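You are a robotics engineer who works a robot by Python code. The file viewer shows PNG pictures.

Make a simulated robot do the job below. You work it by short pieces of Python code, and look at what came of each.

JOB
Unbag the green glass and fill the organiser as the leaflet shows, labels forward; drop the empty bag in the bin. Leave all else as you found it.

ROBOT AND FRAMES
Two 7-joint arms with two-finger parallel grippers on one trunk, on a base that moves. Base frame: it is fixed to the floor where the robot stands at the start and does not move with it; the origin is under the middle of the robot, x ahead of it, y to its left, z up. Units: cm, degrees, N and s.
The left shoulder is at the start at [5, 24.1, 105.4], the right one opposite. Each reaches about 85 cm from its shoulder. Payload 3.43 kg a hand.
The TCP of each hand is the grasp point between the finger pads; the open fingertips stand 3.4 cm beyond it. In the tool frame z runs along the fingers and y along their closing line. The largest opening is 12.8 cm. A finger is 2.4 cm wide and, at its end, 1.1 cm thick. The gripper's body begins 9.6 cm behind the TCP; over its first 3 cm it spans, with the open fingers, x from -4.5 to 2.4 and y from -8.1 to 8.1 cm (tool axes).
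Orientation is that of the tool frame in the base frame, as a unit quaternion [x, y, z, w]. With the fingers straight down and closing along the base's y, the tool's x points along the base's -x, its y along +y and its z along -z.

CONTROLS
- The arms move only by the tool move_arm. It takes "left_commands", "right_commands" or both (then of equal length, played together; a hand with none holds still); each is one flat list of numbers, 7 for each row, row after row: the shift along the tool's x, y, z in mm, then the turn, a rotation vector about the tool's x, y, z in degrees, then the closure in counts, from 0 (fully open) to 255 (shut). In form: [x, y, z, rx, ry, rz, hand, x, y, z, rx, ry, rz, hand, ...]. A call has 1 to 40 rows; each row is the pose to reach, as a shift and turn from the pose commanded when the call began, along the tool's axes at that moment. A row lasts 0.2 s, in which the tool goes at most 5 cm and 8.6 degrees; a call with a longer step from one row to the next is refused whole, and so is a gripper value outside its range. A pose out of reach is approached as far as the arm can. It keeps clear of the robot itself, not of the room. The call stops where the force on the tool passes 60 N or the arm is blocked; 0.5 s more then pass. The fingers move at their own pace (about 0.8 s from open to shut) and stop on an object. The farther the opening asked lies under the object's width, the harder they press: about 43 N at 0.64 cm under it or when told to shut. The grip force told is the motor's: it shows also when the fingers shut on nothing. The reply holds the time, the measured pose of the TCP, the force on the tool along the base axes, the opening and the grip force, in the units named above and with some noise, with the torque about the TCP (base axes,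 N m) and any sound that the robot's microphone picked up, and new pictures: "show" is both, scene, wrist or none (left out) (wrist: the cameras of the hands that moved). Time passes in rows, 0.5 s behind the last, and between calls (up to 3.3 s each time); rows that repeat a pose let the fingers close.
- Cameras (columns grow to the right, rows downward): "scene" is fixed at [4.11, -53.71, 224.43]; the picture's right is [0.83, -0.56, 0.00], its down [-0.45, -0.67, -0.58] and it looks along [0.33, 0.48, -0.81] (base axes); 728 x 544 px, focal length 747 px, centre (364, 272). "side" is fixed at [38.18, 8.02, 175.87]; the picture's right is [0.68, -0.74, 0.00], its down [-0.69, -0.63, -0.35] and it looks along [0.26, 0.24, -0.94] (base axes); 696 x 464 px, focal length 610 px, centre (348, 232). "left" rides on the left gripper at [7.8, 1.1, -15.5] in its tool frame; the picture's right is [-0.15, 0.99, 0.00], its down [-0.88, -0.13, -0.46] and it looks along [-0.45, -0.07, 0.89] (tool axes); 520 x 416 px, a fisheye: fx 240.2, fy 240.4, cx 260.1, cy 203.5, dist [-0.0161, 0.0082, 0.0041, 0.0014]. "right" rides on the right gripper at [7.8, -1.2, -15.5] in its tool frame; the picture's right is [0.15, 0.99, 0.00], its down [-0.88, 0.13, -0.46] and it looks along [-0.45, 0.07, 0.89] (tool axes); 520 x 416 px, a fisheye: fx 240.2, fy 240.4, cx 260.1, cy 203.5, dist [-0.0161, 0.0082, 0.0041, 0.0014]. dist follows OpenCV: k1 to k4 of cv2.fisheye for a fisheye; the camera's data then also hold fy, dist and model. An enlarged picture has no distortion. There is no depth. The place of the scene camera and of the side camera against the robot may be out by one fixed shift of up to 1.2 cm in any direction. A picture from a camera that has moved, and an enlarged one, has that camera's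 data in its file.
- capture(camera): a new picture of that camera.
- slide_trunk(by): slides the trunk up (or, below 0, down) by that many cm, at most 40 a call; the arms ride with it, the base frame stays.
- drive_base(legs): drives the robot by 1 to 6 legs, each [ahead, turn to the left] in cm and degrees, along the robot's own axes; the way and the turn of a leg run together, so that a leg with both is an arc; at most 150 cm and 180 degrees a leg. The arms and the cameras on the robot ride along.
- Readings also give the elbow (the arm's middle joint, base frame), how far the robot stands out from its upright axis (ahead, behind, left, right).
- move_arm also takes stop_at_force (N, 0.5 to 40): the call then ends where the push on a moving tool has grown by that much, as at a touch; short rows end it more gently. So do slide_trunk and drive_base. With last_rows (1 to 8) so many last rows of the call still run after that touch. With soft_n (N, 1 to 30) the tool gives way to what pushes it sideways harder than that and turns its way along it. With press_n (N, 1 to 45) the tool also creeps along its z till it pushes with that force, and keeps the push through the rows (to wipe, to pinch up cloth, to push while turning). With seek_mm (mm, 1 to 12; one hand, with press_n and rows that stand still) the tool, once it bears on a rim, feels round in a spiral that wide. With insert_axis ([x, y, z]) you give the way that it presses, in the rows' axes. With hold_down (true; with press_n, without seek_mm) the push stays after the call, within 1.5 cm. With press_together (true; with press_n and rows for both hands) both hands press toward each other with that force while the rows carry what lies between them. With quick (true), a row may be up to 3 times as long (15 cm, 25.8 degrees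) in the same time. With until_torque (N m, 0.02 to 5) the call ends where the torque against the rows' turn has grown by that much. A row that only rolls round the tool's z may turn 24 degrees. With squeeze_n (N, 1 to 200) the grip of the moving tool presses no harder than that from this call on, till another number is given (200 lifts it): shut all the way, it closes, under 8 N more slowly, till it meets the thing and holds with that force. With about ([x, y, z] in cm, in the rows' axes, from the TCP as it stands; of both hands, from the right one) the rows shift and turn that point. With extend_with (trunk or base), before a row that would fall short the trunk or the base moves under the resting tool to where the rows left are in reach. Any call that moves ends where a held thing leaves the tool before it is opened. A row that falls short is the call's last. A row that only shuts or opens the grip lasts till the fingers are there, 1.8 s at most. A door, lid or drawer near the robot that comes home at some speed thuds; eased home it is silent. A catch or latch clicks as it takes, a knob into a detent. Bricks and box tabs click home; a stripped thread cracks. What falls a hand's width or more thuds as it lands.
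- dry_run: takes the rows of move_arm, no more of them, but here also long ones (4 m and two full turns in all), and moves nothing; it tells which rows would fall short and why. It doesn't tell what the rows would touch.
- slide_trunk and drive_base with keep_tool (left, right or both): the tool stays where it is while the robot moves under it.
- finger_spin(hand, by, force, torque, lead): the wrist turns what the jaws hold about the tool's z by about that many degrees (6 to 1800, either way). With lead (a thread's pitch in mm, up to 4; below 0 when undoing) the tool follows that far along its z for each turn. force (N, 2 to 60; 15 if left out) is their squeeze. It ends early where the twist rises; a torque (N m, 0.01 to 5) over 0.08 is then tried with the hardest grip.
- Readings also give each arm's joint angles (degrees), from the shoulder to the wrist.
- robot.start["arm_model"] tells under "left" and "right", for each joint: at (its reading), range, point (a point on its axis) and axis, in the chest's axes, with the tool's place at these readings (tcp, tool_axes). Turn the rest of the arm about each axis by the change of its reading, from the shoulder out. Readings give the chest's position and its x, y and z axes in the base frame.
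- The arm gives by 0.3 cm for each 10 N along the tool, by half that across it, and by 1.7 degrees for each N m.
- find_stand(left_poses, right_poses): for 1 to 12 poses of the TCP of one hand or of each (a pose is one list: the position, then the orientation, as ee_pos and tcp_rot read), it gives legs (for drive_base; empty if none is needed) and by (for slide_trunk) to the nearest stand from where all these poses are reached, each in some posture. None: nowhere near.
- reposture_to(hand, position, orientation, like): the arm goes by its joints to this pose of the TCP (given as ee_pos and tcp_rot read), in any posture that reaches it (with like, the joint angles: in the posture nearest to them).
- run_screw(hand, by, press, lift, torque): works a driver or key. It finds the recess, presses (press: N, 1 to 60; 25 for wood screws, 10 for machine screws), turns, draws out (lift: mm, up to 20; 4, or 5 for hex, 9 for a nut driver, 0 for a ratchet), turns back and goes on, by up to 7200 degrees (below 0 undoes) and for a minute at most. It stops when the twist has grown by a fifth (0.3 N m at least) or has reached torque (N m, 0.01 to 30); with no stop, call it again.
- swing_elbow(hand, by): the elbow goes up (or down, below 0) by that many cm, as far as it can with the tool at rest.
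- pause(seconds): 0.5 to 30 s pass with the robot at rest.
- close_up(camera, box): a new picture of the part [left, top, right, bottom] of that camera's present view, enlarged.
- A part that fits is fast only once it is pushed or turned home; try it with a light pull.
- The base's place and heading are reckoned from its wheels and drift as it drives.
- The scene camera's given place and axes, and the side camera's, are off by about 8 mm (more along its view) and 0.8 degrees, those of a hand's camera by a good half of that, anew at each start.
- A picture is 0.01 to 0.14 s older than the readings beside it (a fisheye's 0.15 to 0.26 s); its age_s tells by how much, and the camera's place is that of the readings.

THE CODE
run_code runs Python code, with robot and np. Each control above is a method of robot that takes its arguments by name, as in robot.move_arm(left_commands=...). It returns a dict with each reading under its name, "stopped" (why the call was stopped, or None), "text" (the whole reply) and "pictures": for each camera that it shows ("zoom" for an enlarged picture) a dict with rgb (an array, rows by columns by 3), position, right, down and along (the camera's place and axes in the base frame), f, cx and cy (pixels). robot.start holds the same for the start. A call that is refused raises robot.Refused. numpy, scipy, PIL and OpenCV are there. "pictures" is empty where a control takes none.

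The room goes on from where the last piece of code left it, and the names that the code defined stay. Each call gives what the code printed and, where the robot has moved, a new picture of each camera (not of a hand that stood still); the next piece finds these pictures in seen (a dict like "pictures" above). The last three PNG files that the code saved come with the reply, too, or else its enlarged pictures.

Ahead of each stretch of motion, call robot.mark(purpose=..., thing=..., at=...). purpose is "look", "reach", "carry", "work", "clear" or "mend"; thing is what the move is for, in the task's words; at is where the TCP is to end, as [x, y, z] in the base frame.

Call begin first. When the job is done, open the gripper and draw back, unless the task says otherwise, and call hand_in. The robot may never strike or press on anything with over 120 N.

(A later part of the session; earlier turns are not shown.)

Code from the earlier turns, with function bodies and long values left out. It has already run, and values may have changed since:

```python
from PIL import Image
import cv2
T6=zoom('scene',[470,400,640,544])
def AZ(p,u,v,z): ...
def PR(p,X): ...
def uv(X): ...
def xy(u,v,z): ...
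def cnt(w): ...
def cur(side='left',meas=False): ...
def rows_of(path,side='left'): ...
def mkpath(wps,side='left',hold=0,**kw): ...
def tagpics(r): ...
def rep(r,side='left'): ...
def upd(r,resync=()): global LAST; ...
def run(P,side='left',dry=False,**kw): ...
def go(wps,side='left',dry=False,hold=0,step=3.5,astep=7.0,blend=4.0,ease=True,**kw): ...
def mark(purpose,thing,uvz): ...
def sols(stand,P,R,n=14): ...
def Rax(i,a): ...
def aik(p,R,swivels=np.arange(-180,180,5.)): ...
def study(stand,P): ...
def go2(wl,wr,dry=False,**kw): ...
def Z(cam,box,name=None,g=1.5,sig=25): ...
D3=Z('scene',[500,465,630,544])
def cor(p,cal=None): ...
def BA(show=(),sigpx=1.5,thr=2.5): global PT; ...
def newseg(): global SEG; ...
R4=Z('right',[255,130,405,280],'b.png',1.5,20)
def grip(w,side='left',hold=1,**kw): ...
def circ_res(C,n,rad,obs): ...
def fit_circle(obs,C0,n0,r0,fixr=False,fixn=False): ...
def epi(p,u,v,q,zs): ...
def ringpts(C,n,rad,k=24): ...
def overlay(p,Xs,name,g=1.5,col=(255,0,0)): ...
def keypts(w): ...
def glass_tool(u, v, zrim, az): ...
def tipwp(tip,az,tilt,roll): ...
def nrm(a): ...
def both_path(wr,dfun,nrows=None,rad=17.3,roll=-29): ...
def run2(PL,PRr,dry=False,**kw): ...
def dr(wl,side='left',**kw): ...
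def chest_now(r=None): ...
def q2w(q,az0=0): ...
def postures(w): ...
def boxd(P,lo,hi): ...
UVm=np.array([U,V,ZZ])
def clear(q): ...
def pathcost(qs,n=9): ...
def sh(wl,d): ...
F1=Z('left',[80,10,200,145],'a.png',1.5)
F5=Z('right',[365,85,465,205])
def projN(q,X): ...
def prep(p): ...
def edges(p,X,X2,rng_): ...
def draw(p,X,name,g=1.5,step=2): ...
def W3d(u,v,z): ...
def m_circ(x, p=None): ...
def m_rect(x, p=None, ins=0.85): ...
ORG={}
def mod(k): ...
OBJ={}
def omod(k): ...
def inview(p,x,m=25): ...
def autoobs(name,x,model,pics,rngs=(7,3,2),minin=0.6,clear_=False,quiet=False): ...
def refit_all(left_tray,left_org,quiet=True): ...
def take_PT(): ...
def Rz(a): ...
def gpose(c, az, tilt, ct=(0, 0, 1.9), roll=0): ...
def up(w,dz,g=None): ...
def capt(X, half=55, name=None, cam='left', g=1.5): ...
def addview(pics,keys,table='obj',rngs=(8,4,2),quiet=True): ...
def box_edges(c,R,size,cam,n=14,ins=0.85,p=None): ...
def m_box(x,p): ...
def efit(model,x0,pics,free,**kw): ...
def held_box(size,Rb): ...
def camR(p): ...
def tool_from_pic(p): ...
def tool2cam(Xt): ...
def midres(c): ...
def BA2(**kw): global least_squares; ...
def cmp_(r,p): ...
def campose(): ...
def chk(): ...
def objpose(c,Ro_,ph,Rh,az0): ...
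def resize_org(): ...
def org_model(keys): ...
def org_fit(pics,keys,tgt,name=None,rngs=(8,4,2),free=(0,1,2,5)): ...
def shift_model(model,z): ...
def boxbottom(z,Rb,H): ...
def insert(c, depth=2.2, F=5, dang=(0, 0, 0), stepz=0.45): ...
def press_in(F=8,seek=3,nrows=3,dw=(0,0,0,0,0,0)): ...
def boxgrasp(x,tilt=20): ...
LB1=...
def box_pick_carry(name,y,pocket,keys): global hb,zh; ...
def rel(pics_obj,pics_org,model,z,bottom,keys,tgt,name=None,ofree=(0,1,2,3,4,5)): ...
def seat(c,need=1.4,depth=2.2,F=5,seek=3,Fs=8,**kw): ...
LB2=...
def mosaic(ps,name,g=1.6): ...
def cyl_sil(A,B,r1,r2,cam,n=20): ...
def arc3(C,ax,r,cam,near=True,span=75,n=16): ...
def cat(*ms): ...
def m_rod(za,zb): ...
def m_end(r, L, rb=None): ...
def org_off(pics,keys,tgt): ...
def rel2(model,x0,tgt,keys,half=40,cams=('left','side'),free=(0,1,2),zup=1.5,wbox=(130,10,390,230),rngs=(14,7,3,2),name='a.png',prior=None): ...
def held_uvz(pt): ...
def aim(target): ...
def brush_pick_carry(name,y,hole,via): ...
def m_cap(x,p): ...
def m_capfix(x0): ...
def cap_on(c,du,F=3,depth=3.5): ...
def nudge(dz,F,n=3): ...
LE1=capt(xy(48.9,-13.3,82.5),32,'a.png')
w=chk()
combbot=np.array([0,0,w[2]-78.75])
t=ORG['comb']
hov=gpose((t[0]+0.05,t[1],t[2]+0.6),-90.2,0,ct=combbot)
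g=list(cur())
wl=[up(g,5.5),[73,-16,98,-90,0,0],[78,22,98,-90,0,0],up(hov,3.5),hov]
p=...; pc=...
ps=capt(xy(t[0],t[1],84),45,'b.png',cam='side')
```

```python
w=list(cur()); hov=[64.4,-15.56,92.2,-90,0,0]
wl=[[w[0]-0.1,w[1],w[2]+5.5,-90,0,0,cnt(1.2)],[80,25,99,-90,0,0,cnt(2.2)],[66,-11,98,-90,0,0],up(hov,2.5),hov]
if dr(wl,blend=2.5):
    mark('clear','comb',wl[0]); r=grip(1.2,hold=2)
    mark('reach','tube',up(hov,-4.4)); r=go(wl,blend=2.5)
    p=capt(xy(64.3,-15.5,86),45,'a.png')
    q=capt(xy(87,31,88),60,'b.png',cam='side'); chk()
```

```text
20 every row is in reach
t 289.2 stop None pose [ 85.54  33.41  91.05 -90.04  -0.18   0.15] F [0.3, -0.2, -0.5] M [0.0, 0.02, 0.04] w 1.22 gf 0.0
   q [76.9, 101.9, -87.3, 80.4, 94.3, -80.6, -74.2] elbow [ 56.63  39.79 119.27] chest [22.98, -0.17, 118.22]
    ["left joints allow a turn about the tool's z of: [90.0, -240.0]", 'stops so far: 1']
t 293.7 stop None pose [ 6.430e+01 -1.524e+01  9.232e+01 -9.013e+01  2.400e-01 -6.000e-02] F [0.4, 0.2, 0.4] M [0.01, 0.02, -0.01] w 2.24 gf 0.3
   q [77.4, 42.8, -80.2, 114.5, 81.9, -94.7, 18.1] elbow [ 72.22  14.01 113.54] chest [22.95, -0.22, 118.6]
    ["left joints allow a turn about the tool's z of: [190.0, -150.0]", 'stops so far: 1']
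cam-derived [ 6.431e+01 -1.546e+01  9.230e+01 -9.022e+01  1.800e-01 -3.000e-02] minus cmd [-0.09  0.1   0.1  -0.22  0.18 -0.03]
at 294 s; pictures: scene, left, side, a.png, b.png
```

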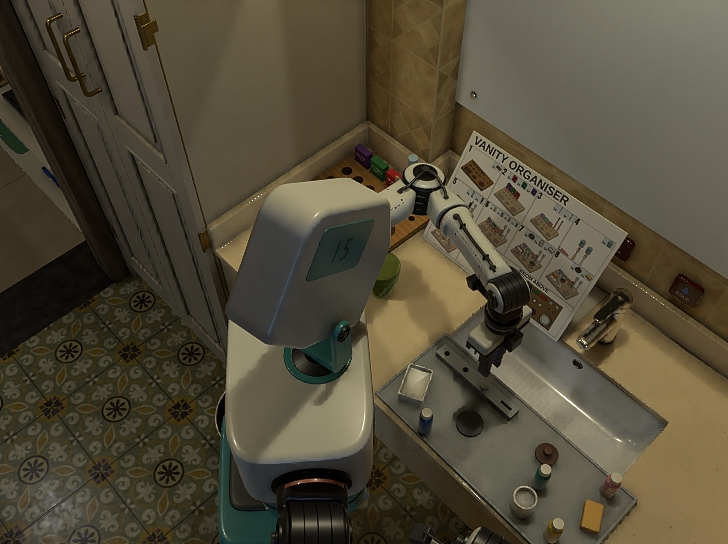

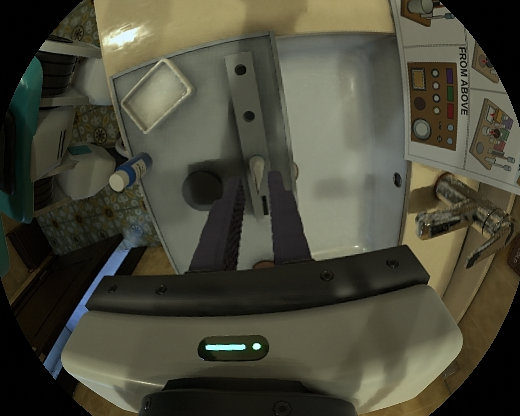

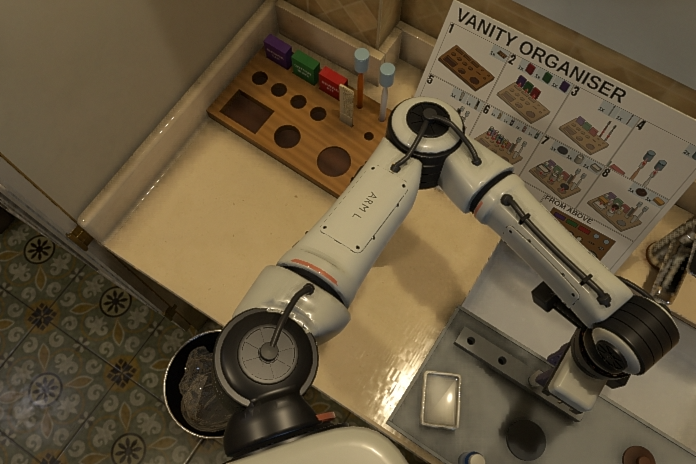

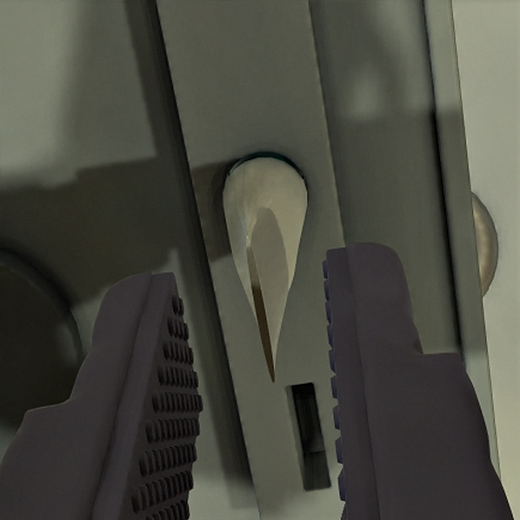

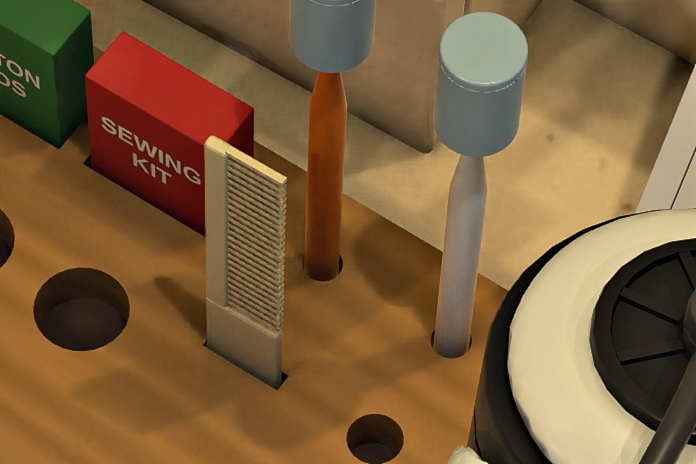

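```python
a=uv(AZ(p,247,230,87.4)); b=uv(AZ(p,273,382,87.4)); print(a,b); m=(a+b)/2
LE4=capt(xy(48.9,-13.3,82.5),32)
g=aim([m[0],m[1],87.8,-90,0,0])
r=go([g+[cnt(2.2)]],step=2.4); r=grip(0,squeeze_n=25)
w=chk(); tubebot=np.array([0,0,w[2]-78.75]); print(tubebot)
t=ORG['tube']; hov=gpose((t[0]+0.05,t[1]-0.1,t[2]+0.6),-90.2,0,ct=tubebot); g=list(cur())
wl=[up(g,5.5),[73,-10,94.5,-90,0,0],[78.5,21,94.5,-90,0,0],up(hov,3.5),hov]
if dr(wl,blend=2.5):
    mark('carry','tube',up(hov,-2.4)); r=go(wl,blend=2.5)
    p=capt(xy(t[0],t[1],82),34,'a.png'); ps=capt(xy(t[0],t[1],82),28,'b.png',cam='side'); pc=capt(xy(t[0],t[1],82),24,'c.png',cam='scene')
```

```text
[ 64.28 -14.3   87.4 ] [ 64.28 -17.07  87.4 ]
cmd-cam [ 0.09 -0.1  -0.1   0.22 -0.18  0.03]
t 295.0 stop None pose [ 6.427e+01 -1.564e+01  8.783e+01 -9.013e+01  2.400e-01 -6.000e-02] F [-0.3, 0.7, -0.6] M [0.01, -0.02, -0.05] w 2.24 gf 0.0
   q [75.0, 42.3, -84.5, 113.1, 77.8, -89.9, 17.7] elbow [ 71.76  13.91 111.85] chest [23.14, -0.27, 118.08]
    ["left joints allow a turn about the tool's z of: [190.0, -160.0]", 'stops so far: 1']
t 296.1 stop None pose [ 64.16 -15.53  87.89 -90.13   0.33  -0.14] F [-0.6, 0.1, 0.4] M [0.01, 0.0, 0.02] w 1.04 gf 22.5
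   q [74.9, 42.4, -84.5, 113.3, 77.7, -89.9, 17.9] elbow [ 71.76  13.91 111.85] chest [23.14, -0.27, 118.09]
    ["left joints allow a turn about the tool's z of: [190.0, -160.0]", 'stops so far: 1']
cam-derived [ 6.423e+01 -1.565e+01  8.786e+01 -9.026e+01  2.700e-01 -9.000e-02] minus cmd [-0.14  0.14  0.13 -0.41  0.4  -0.11]
[0.         0.         9.10828235]
20 every row is in reach
t 300.6 stop None pose [ 8.553e+01  2.868e+01  9.004e+01 -9.029e+01  9.000e-02 -2.400e-01] F [-0.1, -0.2, -0.1] M [0.02, 0.01, 0.01] w 1.04 gf 22.4
   q [69.4, 99.6, -81.3, 86.0, 94.1, -78.5, -66.3] elbow [ 57.84  39.17 119.59] chest [23.13, -0.28, 118.06]
    ["left joints allow a turn about the tool's z of: [100.0, -230.0]", 'stops so far: 1']
at 301 s; pictures: scene, left, side, a.png, b.png, c.png
```

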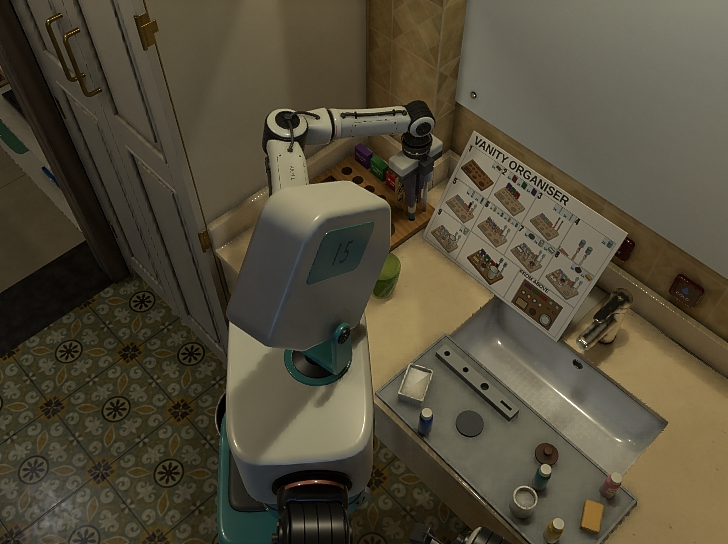

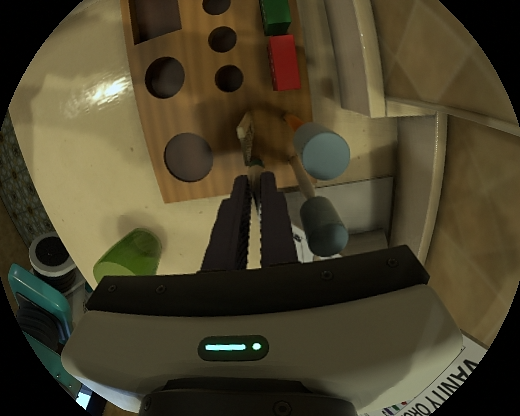

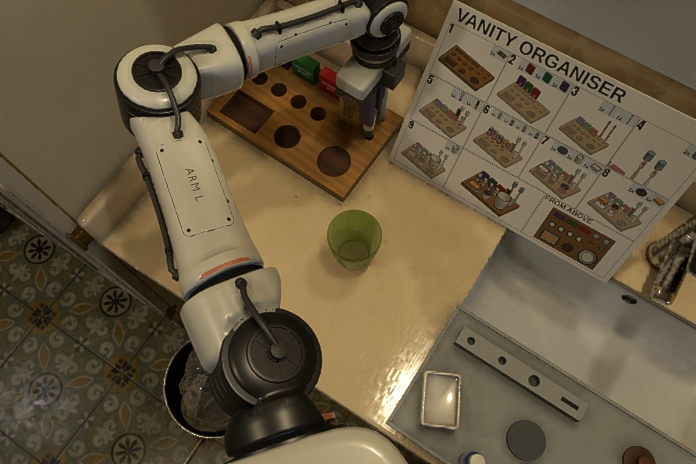

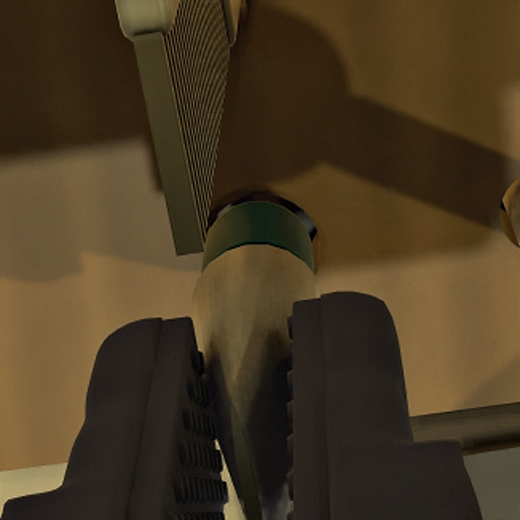

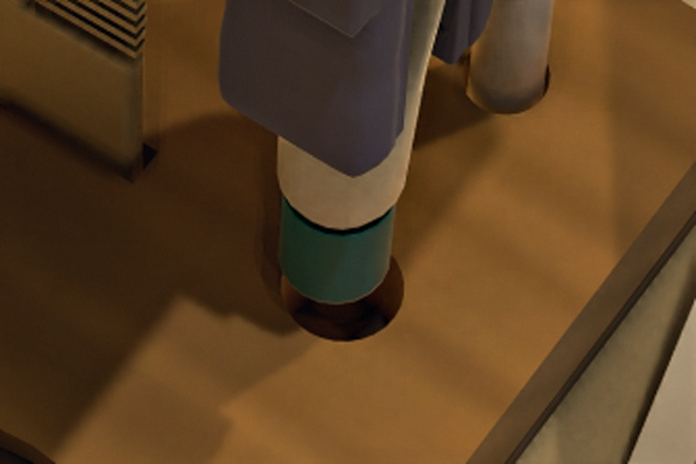

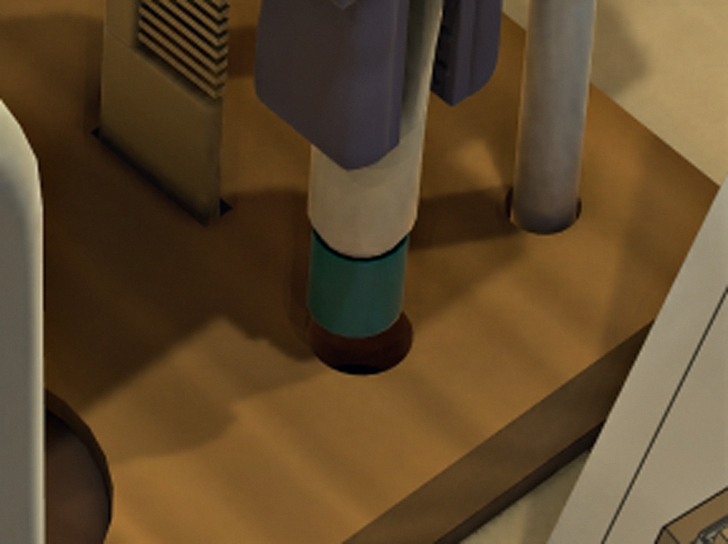

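```python
x0=np.array(held_uvz(tubebot)+[0,0]); print(x0)
c,x=rel2(m_end(0.77,1.5),x0,'tube',['tube','glass','jar','b4','b3','comb'],half=34,wbox=(120,10,340,230))
c2,x2=rel2(m_end(0.77,1.5),x0,'tube',['tube','glass','jar','b4','b3','comb'],half=34,wbox=(120,10,340,230),cams=('left','side','scene'),name='b.png')
```

```text
[85.51845693 28.63180328 80.98865186  0.          0.        ]
left offset [-0.   -0.29  0.  ] 0.34 0.85
side offset [0.02 0.02 0.  ] 0.33 0.72
end [85.53 28.93 80.96  0.    0.  ] 0.47 0.64 => correction [ 0.01 -0.21 -0.56]
left offset [-0.   -0.29  0.  ] 0.33 0.85
side offset [0.02 0.02 0.  ] 0.33 0.71
scene offset [ 0.02 -0.    0.  ] 0.35 0.56
end [85.53 28.92 80.97  0.    0.  ] 0.49 0.71 => correction [ 0.01 -0.21 -0.57]
at 301 s; pictures: a.png, b.png
```

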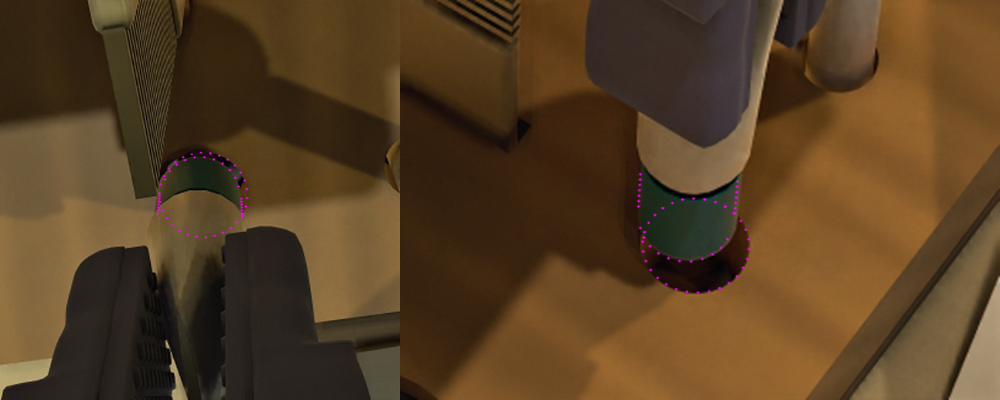

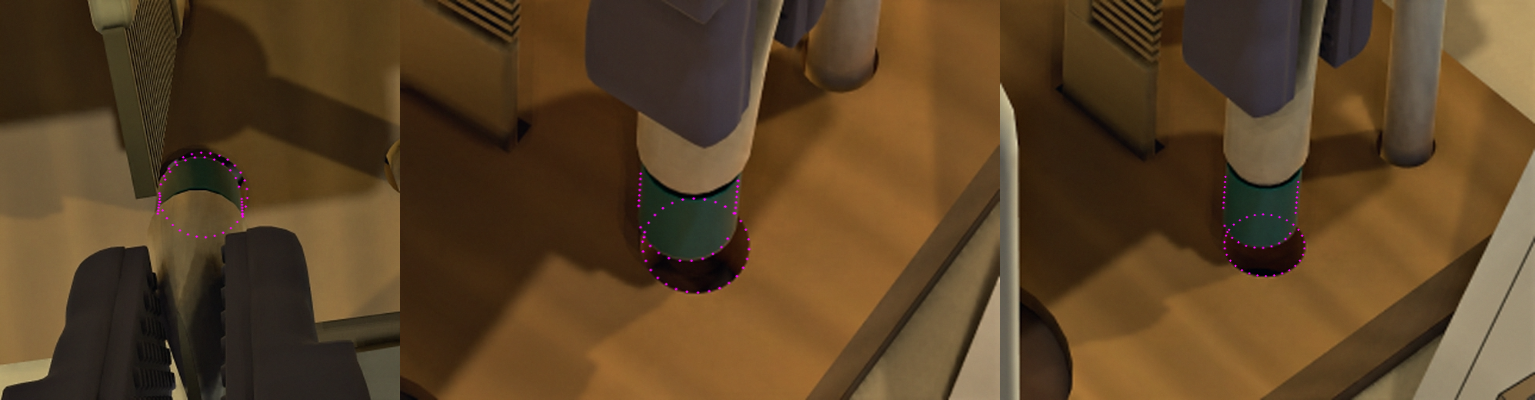

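```python
d=seat(np.array([0.02,-0.21,-0.57]),need=1.4,depth=2.3,F=4,seek=2,Fs=6)
ps=capt(xy(t[0],t[1],84),45,'b.png',cam='side')
```

```text
resync; dev 2.24 cm 0.3 deg
t 302.1 stop stopped in row 5 (left hand): the force on the tool changed by as much as was asked; the commanded pose now lies on the row's line, as far along as the tool got pose [ 8.565e+01  2.840e+01  8.947e+01 -9.029e+01  9.000e-02 -2.400e-01] F [-0.1, -0.2, -0.3] M [0.02, 0.02, -0.02] w 1.04 gf 22.8
   q [68.9, 99.0, -81.7, 86.0, 94.1, -77.5, -65.9] elbow [ 58.06  38.65 119.39] chest [23.13, -0.28, 118.06]
    ["left joints allow a turn about the tool's z of: [100.0, -230.0]", 'stops so far: 1', "stopped in row 5 (left hand): the force on the tool changed by as much as was asked; the commanded pose now lies on the row's line, as far along as the tool got"]
below the rim by 0.09
resync; dev 1.70 cm 0.4 deg
t 306.2 stop stopped in row 3 (left hand): it sank and bears again, or is held from two sides; the commanded pose is now the measured one pose [ 85.52  28.47  87.74 -90.13  -0.18   0.15] F [0.1, -0.3, 1.9] M [0.05, 0.01, 0.04] w 1.04 gf 22.4
   q [67.3, 97.9, -83.2, 84.8, 94.7, -74.9, -66.2] elbow [ 58.62  38.31 119.13] chest [23.11, -0.29, 118.05]
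    ["left joints allow a turn about the tool's z of: [100.0, -230.0]", 'the left tool went since the first touch: [0.04, 0.04, -1.72]', 'stops so far: 1', 'stopped in row 3 (left hand): it sank and bears again, or is held from two sides; the commanded pose is now the measured one']
sank 1.68
depth 1.78
at 306 s; pictures: scene, left, side, b.png
```

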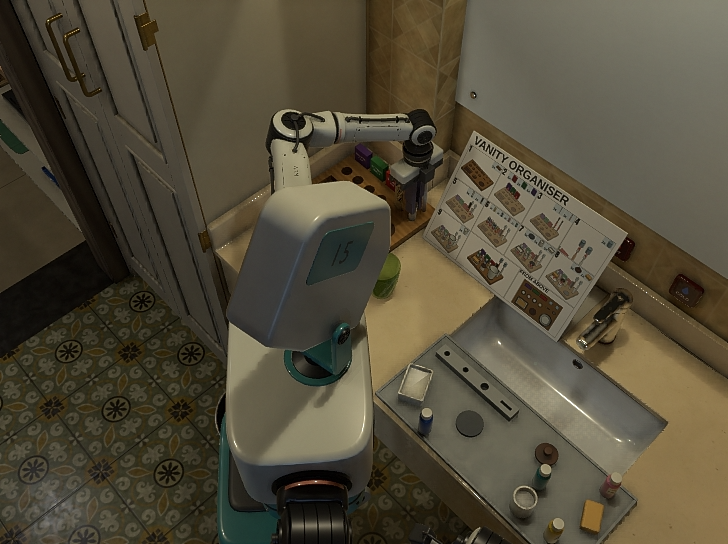

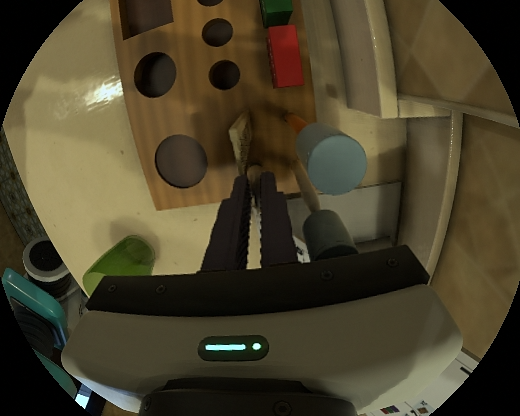

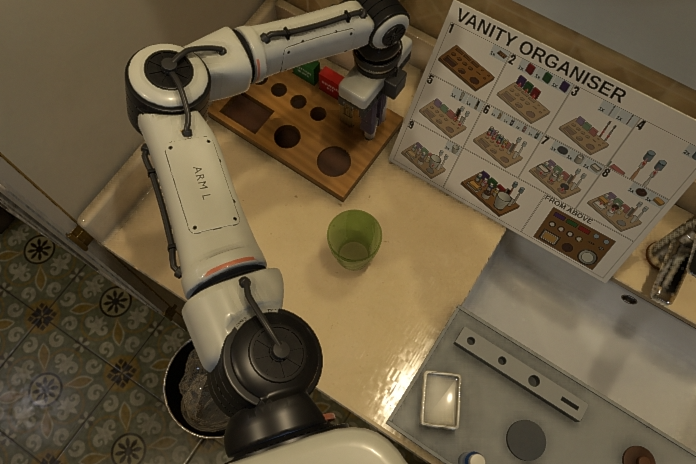

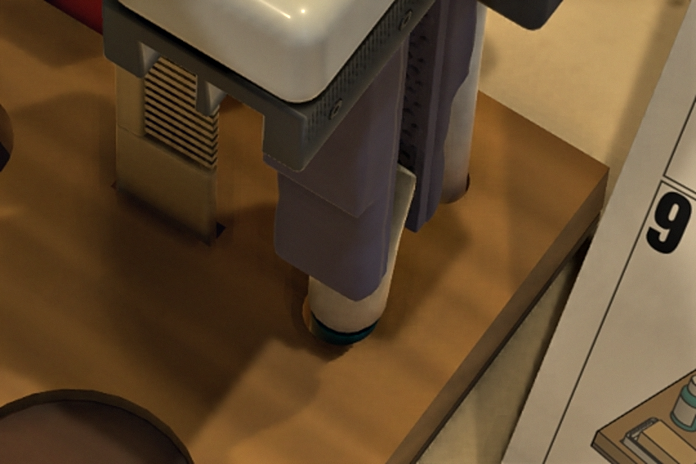

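```python
def unwrap(p,c,r,z0=78.9,z1=84.6,ppc=28,lim=80):
    az=np.arange(-180,180,0.5); zs=np.arange(z1,z0,-1/ppc); A_,Z_=np.meshgrid(np.radians(az),zs)
    X=W3d((c[0]+r*np.cos(A_)).ravel(),(c[1]+r*np.sin(A_)).ravel(),Z_.ravel()); q=cor(p); P=projN(q,X).reshape(*A_.shape,2).astype(np.float32)
    im=cv2.remap(np.asarray(p['rgb']).astype(np.uint8),P[...,0],P[...,1],cv2.INTER_CUBIC)
    cam=q['position']@UVm.T; a0=np.degrees(np.arctan2(cam[1]-c[1],cam[0]-c[0])); vis=np.abs((az-a0+180)%360-180)<lim
    im[:,~vis]=0; return im
def sheet(items,name,g=1.5):
    ims=[]
    for lab,im in items:
        im=np.clip(im.astype(np.float32)*g,0,255).astype(np.uint8).copy()
        for a in range(-180,180,30):
            x_=int((a+180)*2); cv2.line(im,(x_,0),(x_,8),(255,255,0),1); cv2.putText(im,str(a),(x_+2,18),cv2.FONT_HERSHEY_SIMPLEX,0.35,(255,255,0),1)
        cv2.putText(im,lab,(2,im.shape[0]-5),cv2.FONT_HERSHEY_SIMPLEX,0.45,(0,255,255),1); ims.append(im)
    Image.fromarray(np.vstack(ims)).save(name)
SB={k:capt(xy(OBJ[k][0],OBJ[k][1],82.5),24,cam='scene') for k in ('teal','pink','yel','blue','jar')}
mosaic([SB[k] for k in ('teal','pink','yel')],'a.png')
sheet([(k,unwrap(SB[k],OBJ[k],1.37 if k!='jar' else 2.28)) for k in ('teal','pink','yel','jar')]+[('blue LE1',unwrap(LE1,OBJ['blue'],1.37)),('blue LE4',unwrap(LE4,OBJ['blue'],1.37))],'b.png')
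print(org_off([capt(xy(80,38,80.4),90,cam='side')],['glass','jar','dish','b4','b3','b2'],'jar'))
```

```text
(array([0.0244643 , 0.01401825, 0.        ]), 0.21, 0.99)
at 306 s; pictures: a.png, b.png
```

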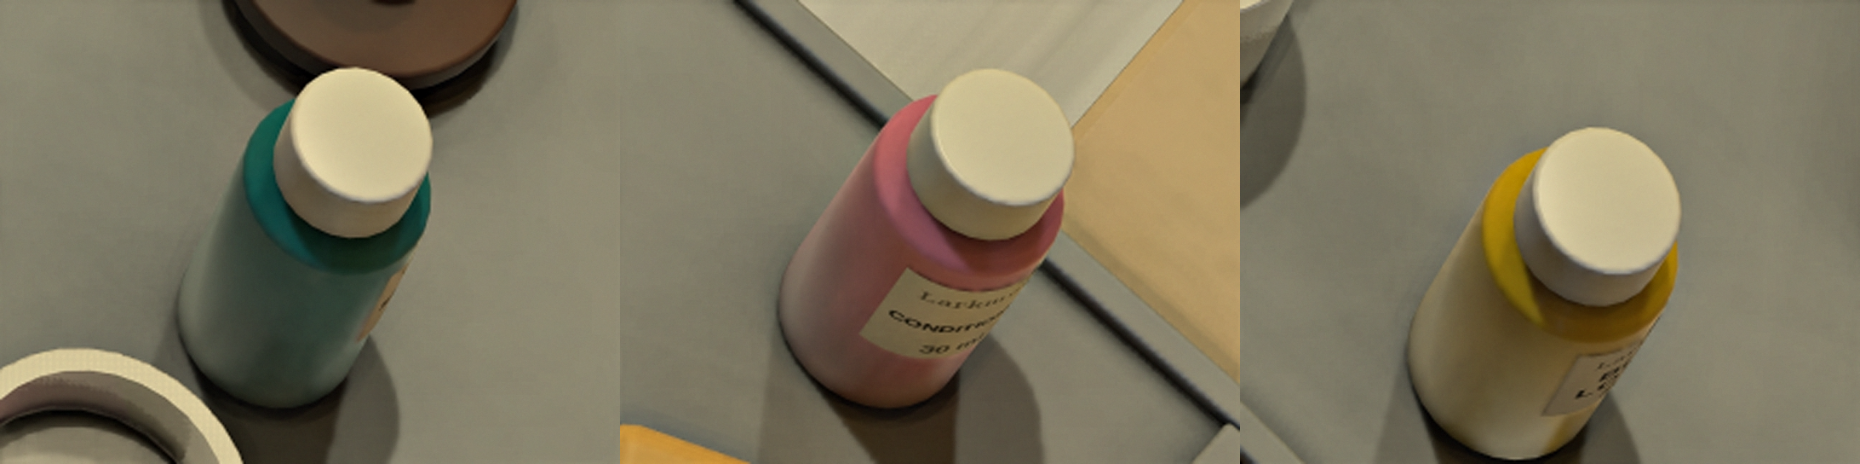

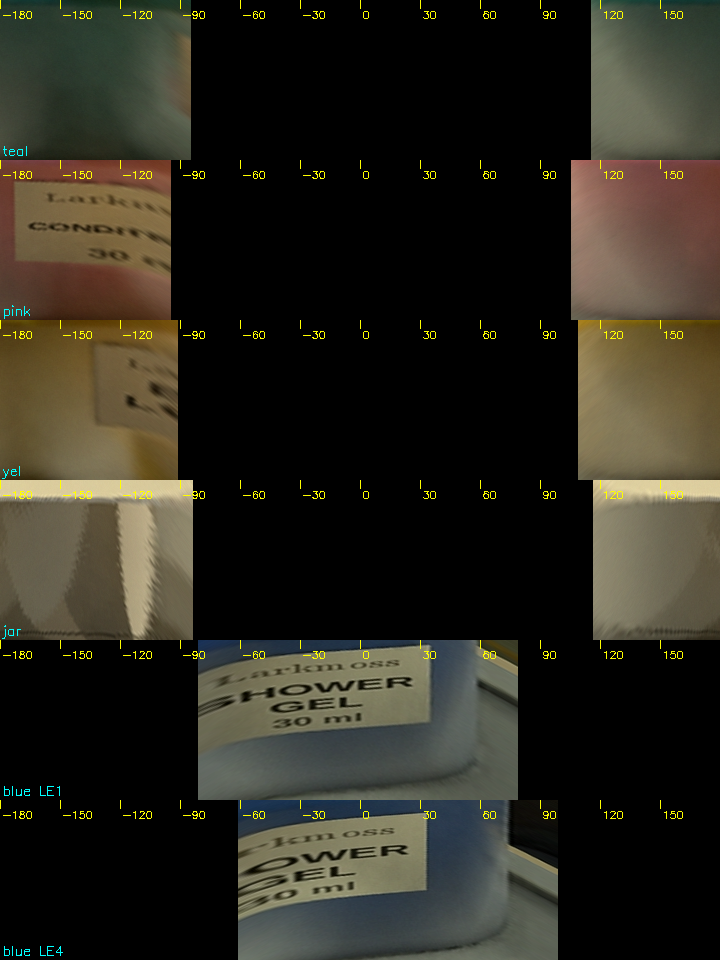

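```python
def m_bot(x,p):
    C=xy(*x[:3]); ax=nrm(xy(x[3]/10,x[4]/10,1)); cam=cor(p)['position']   # x: bottom centre, lean, body r
    return cat(cyl_sil(C+0.5*ax,C+4.9*ax,x[5],x[5],cam,14),arc3(C+0.1*ax,ax,x[5]-0.04,cam,n=16),arc3(C+7.62*ax,ax,1.0,cam,near=False,span=85,n=20))
BOT={}; items=[]
for k,P_ in [('teal',SB['teal']),('pink',SB['pink']),('yel',SB['yel']),('blue',LE1),('blue',LE4),('blue',SB['blue'])]:
    x,e,i=efit(m_bot,np.array([OBJ[k][0],OBJ[k][1],78.75,0,0,1.37]),[P_],[0,1,5],rngs=(20,10,4,2)); print(k,x.round(2),e,i); BOT[k]=x
    items.append((k,unwrap(P_,x,x[5],lim=85)))
sheet(items,'b.png')
ims=[]
for nm in ['D1','D2','D3','D6','T6','F1','F2','F3','LB1','LB2','LB3','R4','R5','F5']:
    P_=globals()[nm]; q=cor(P_); cam=q['position']@UVm.T
    pr=PR(P_,xy(51.45,-37.6,81.5)); print(nm,P_['cam'],cam.round(0),'az from jar %.0f'%np.degrees(np.arctan2(cam[1]+37.6,cam[0]-51.45)),pr.round(0),P_['rgb'].shape)
```

```text
teal [ 57.64 -36.88  78.75   0.     0.     1.43] 0.53 0.62
pink [ 66.31 -46.95  78.75   0.     0.     1.42] 0.5 0.58
yel [ 51.35 -45.16  78.75   0.     0.     1.42] 0.44 0.67
blue [ 48.59 -13.43  78.75   0.     0.     1.4 ] 0.29 0.86
blue [ 48.8  -13.53  78.75   0.     0.     1.4 ] 0.39 0.7
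blue [ 48.96 -13.24  78.75   0.     0.     1.44] 0.47 0.64
D1 scene [ -4. -54. 225.] az from jar -164 [719. 688.] (544, 728, 3)
D2 scene [ -4. -54. 225.] az from jar -164 [324. 585.] (544, 728, 3)
D3 scene [ -4. -54. 225.] az from jar -164 [131. 308.] (544, 728, 3)
D6 scene [ -4. -54. 225.] az from jar -164 [-53. 337.] (544, 728, 3)
T6 scene [ -4. -54. 225.] az from jar -164 [244. 385.] (544, 728, 3)
F1 left [ 51. -23. 118.] az from jar 91 [348. 207.] (520, 520, 3)
F2 left [ 51. -23. 118.] az from jar 91 [-15. 119.] (520, 520, 3)
F3 left [ 51. -23. 118.] az from jar 91 [-219.  157.] (520, 520, 3)
LB1 left [ 50. -40. 103.] az from jar -111 [261. 177.] (520, 520, 3)
LB2 left [ 43. -22. 103.] az from jar 120 [313. 433.] (520, 520, 3)
LB3 left [ 43. -22. 103.] az from jar 120 [-43. 447.] (520, 520, 3)
R4 right [ 38. -35. 115.] az from jar 171 [181. 137.] (520, 520, 3)
R5 right [ 38. -35. 115.] az from jar 171 [ 44. 492.] (520, 520, 3)
F5 right [ 19. -39. 130.] az from jar -178 [130. 274.] (520, 520, 3)
at 306 s; pictures: b.png
```

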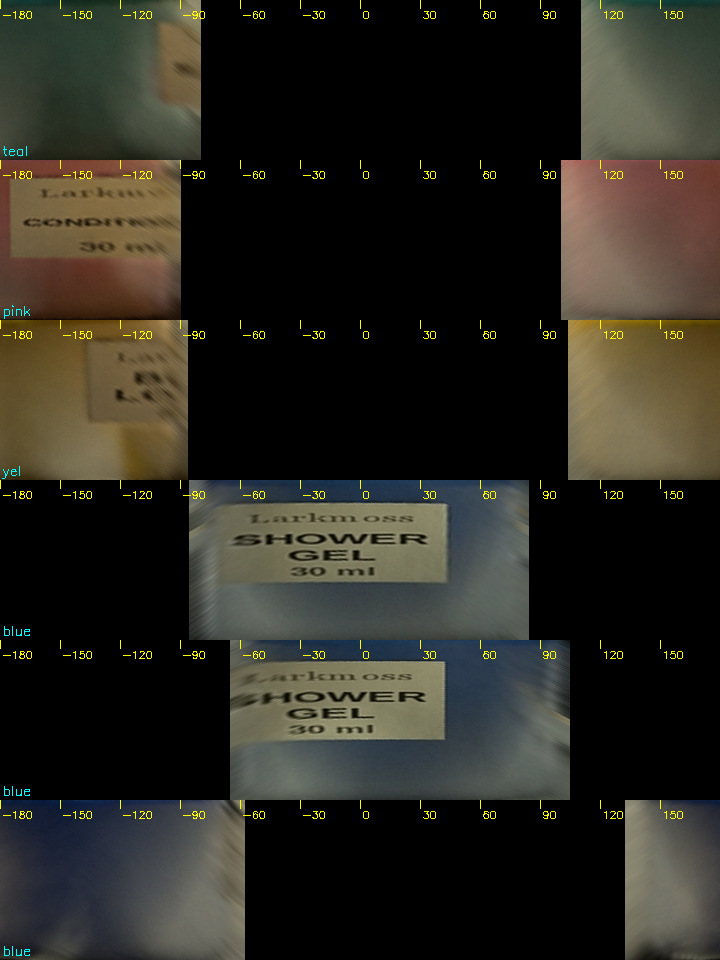

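```python
LAB={'teal':-43.5,'pink':-117.5,'blue':-14.5,'yel':-79}
mosaic([D3,LB1,LB2],'a.png'); mosaic([R4,F5,F1],'b.png'); mosaic([SB['jar'],T6],'c.png')
```

```text
at 306 s; pictures: a.png, b.png, c.png
```

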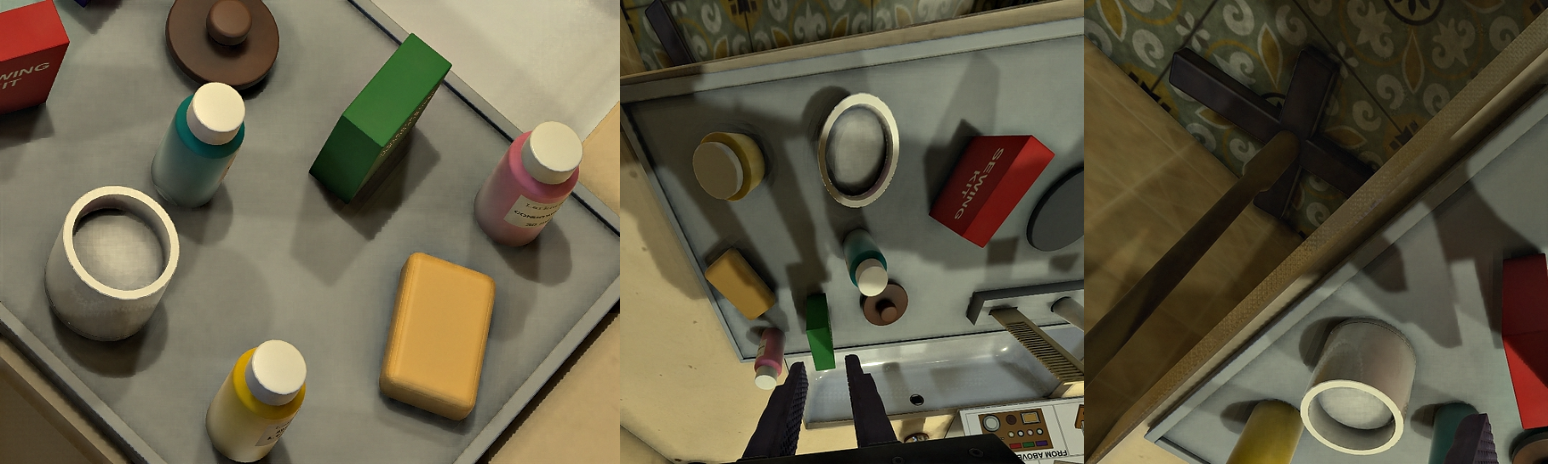

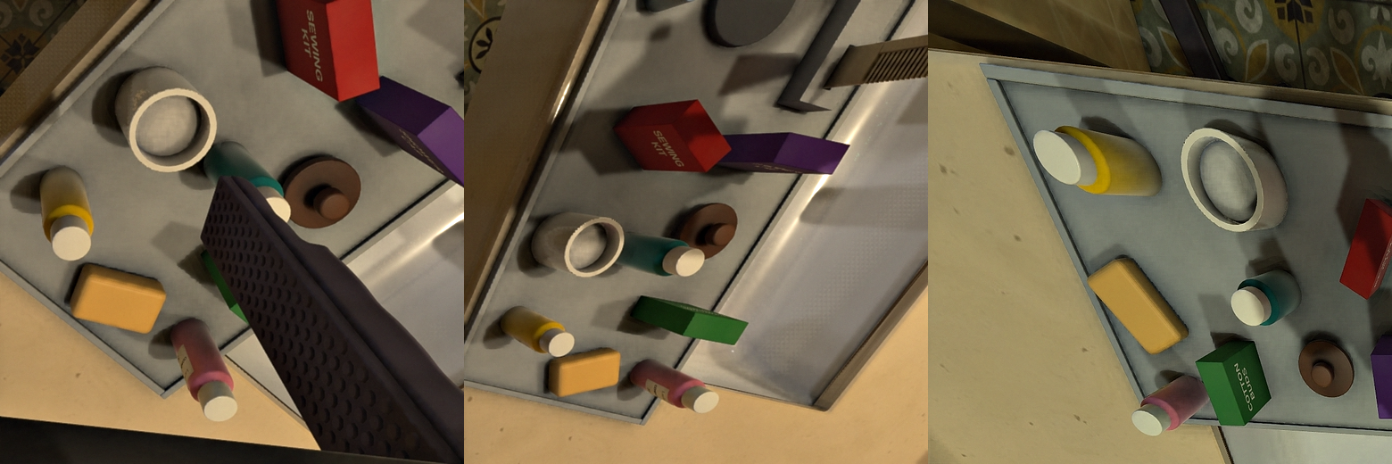

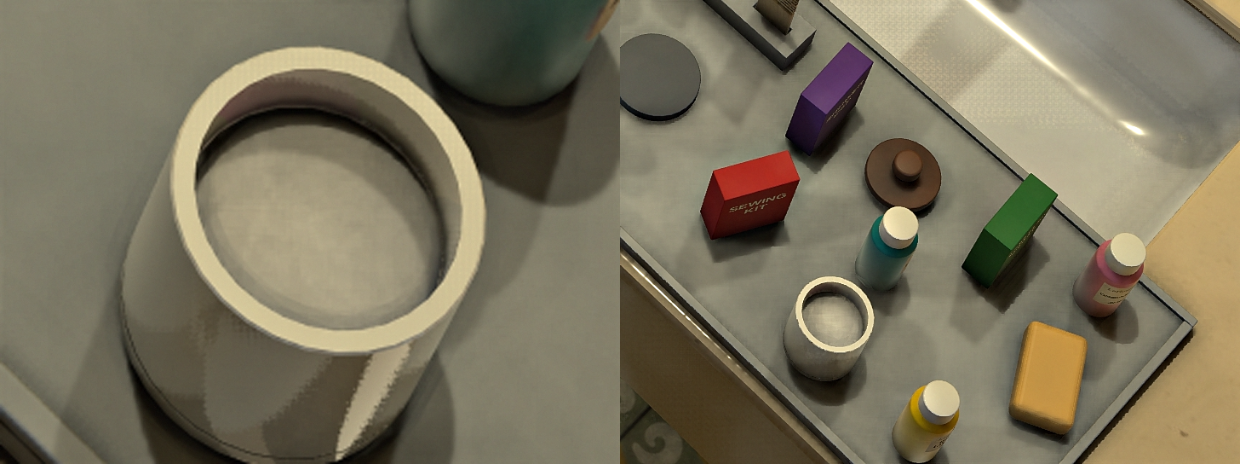

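```python
print([(j['range']) for j in robot.start['arm_model']['left']['joints']] if 'joints' in robot.start['arm_model']['left'] else robot.start['arm_model']['left'])
W1=capt(xy(85,57,86),90,'a.png',cam='side'); W2=capt(xy(85,57,86),70,'b.png',cam='scene')
```

```text
{'at': [-10.5, 121.56, 23.56, 99.73, 122.49, -94.5, 20.57], 'range': [[-66.0, 170.0], [-23.0, 147.0], [-147.0, 147.0], [2.0, 144.0], [-164.0, 164.0], [-115.0, 115.0], [-172.0, 172.0]], 'point': [[5.0, 17.67, 0.0], [5.0, 24.11, 0.0], [5.89, 32.04, 4.79], [9.88, 50.11, 16.29], [19.36, 48.36, 18.11], [38.4, 41.22, 19.72], [38.4, 41.22, 14.22]], 'axis': [[0.0, -1.0, 0.0], [0.9833, 0.0, -0.1822], [-0.0954, -0.8521, -0.5146], [0.2508, 0.4797, -0.8408], [-0.9334, 0.3502, -0.0786], [-0.3513, -0.9363, 0.0], [-0.0002, 0.0, 1.0]], 'slides': [False, False, False, False, False, False, False], 'tcp': [38.4, 41.22, -3.88], 'tool_axes': [[-1.0, -0.0001, -0.0002], [-0.0001, 1.0, 0.0], [0.0002, 0.0, -1.0]]}
at 306 s; pictures: a.png, b.png
```

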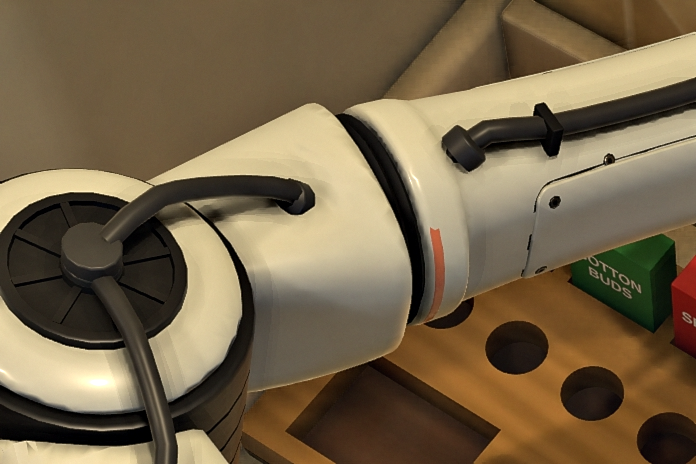

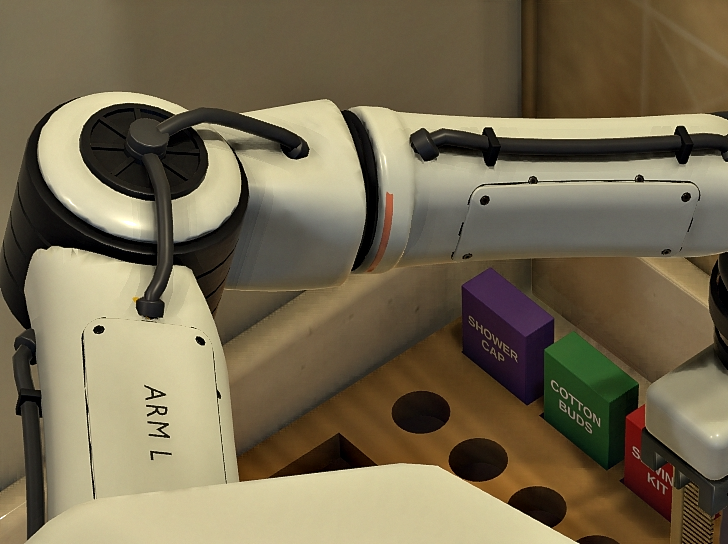

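```python
W1=Z('side',[60,185,150,255],'a.png'); W2=Z('scene',[190,205,260,260],'b.png'); W3=Z('scene',[340,105,400,150],'c.png')
```

```text
at 306 s; pictures: a.png, b.png, c.png
```

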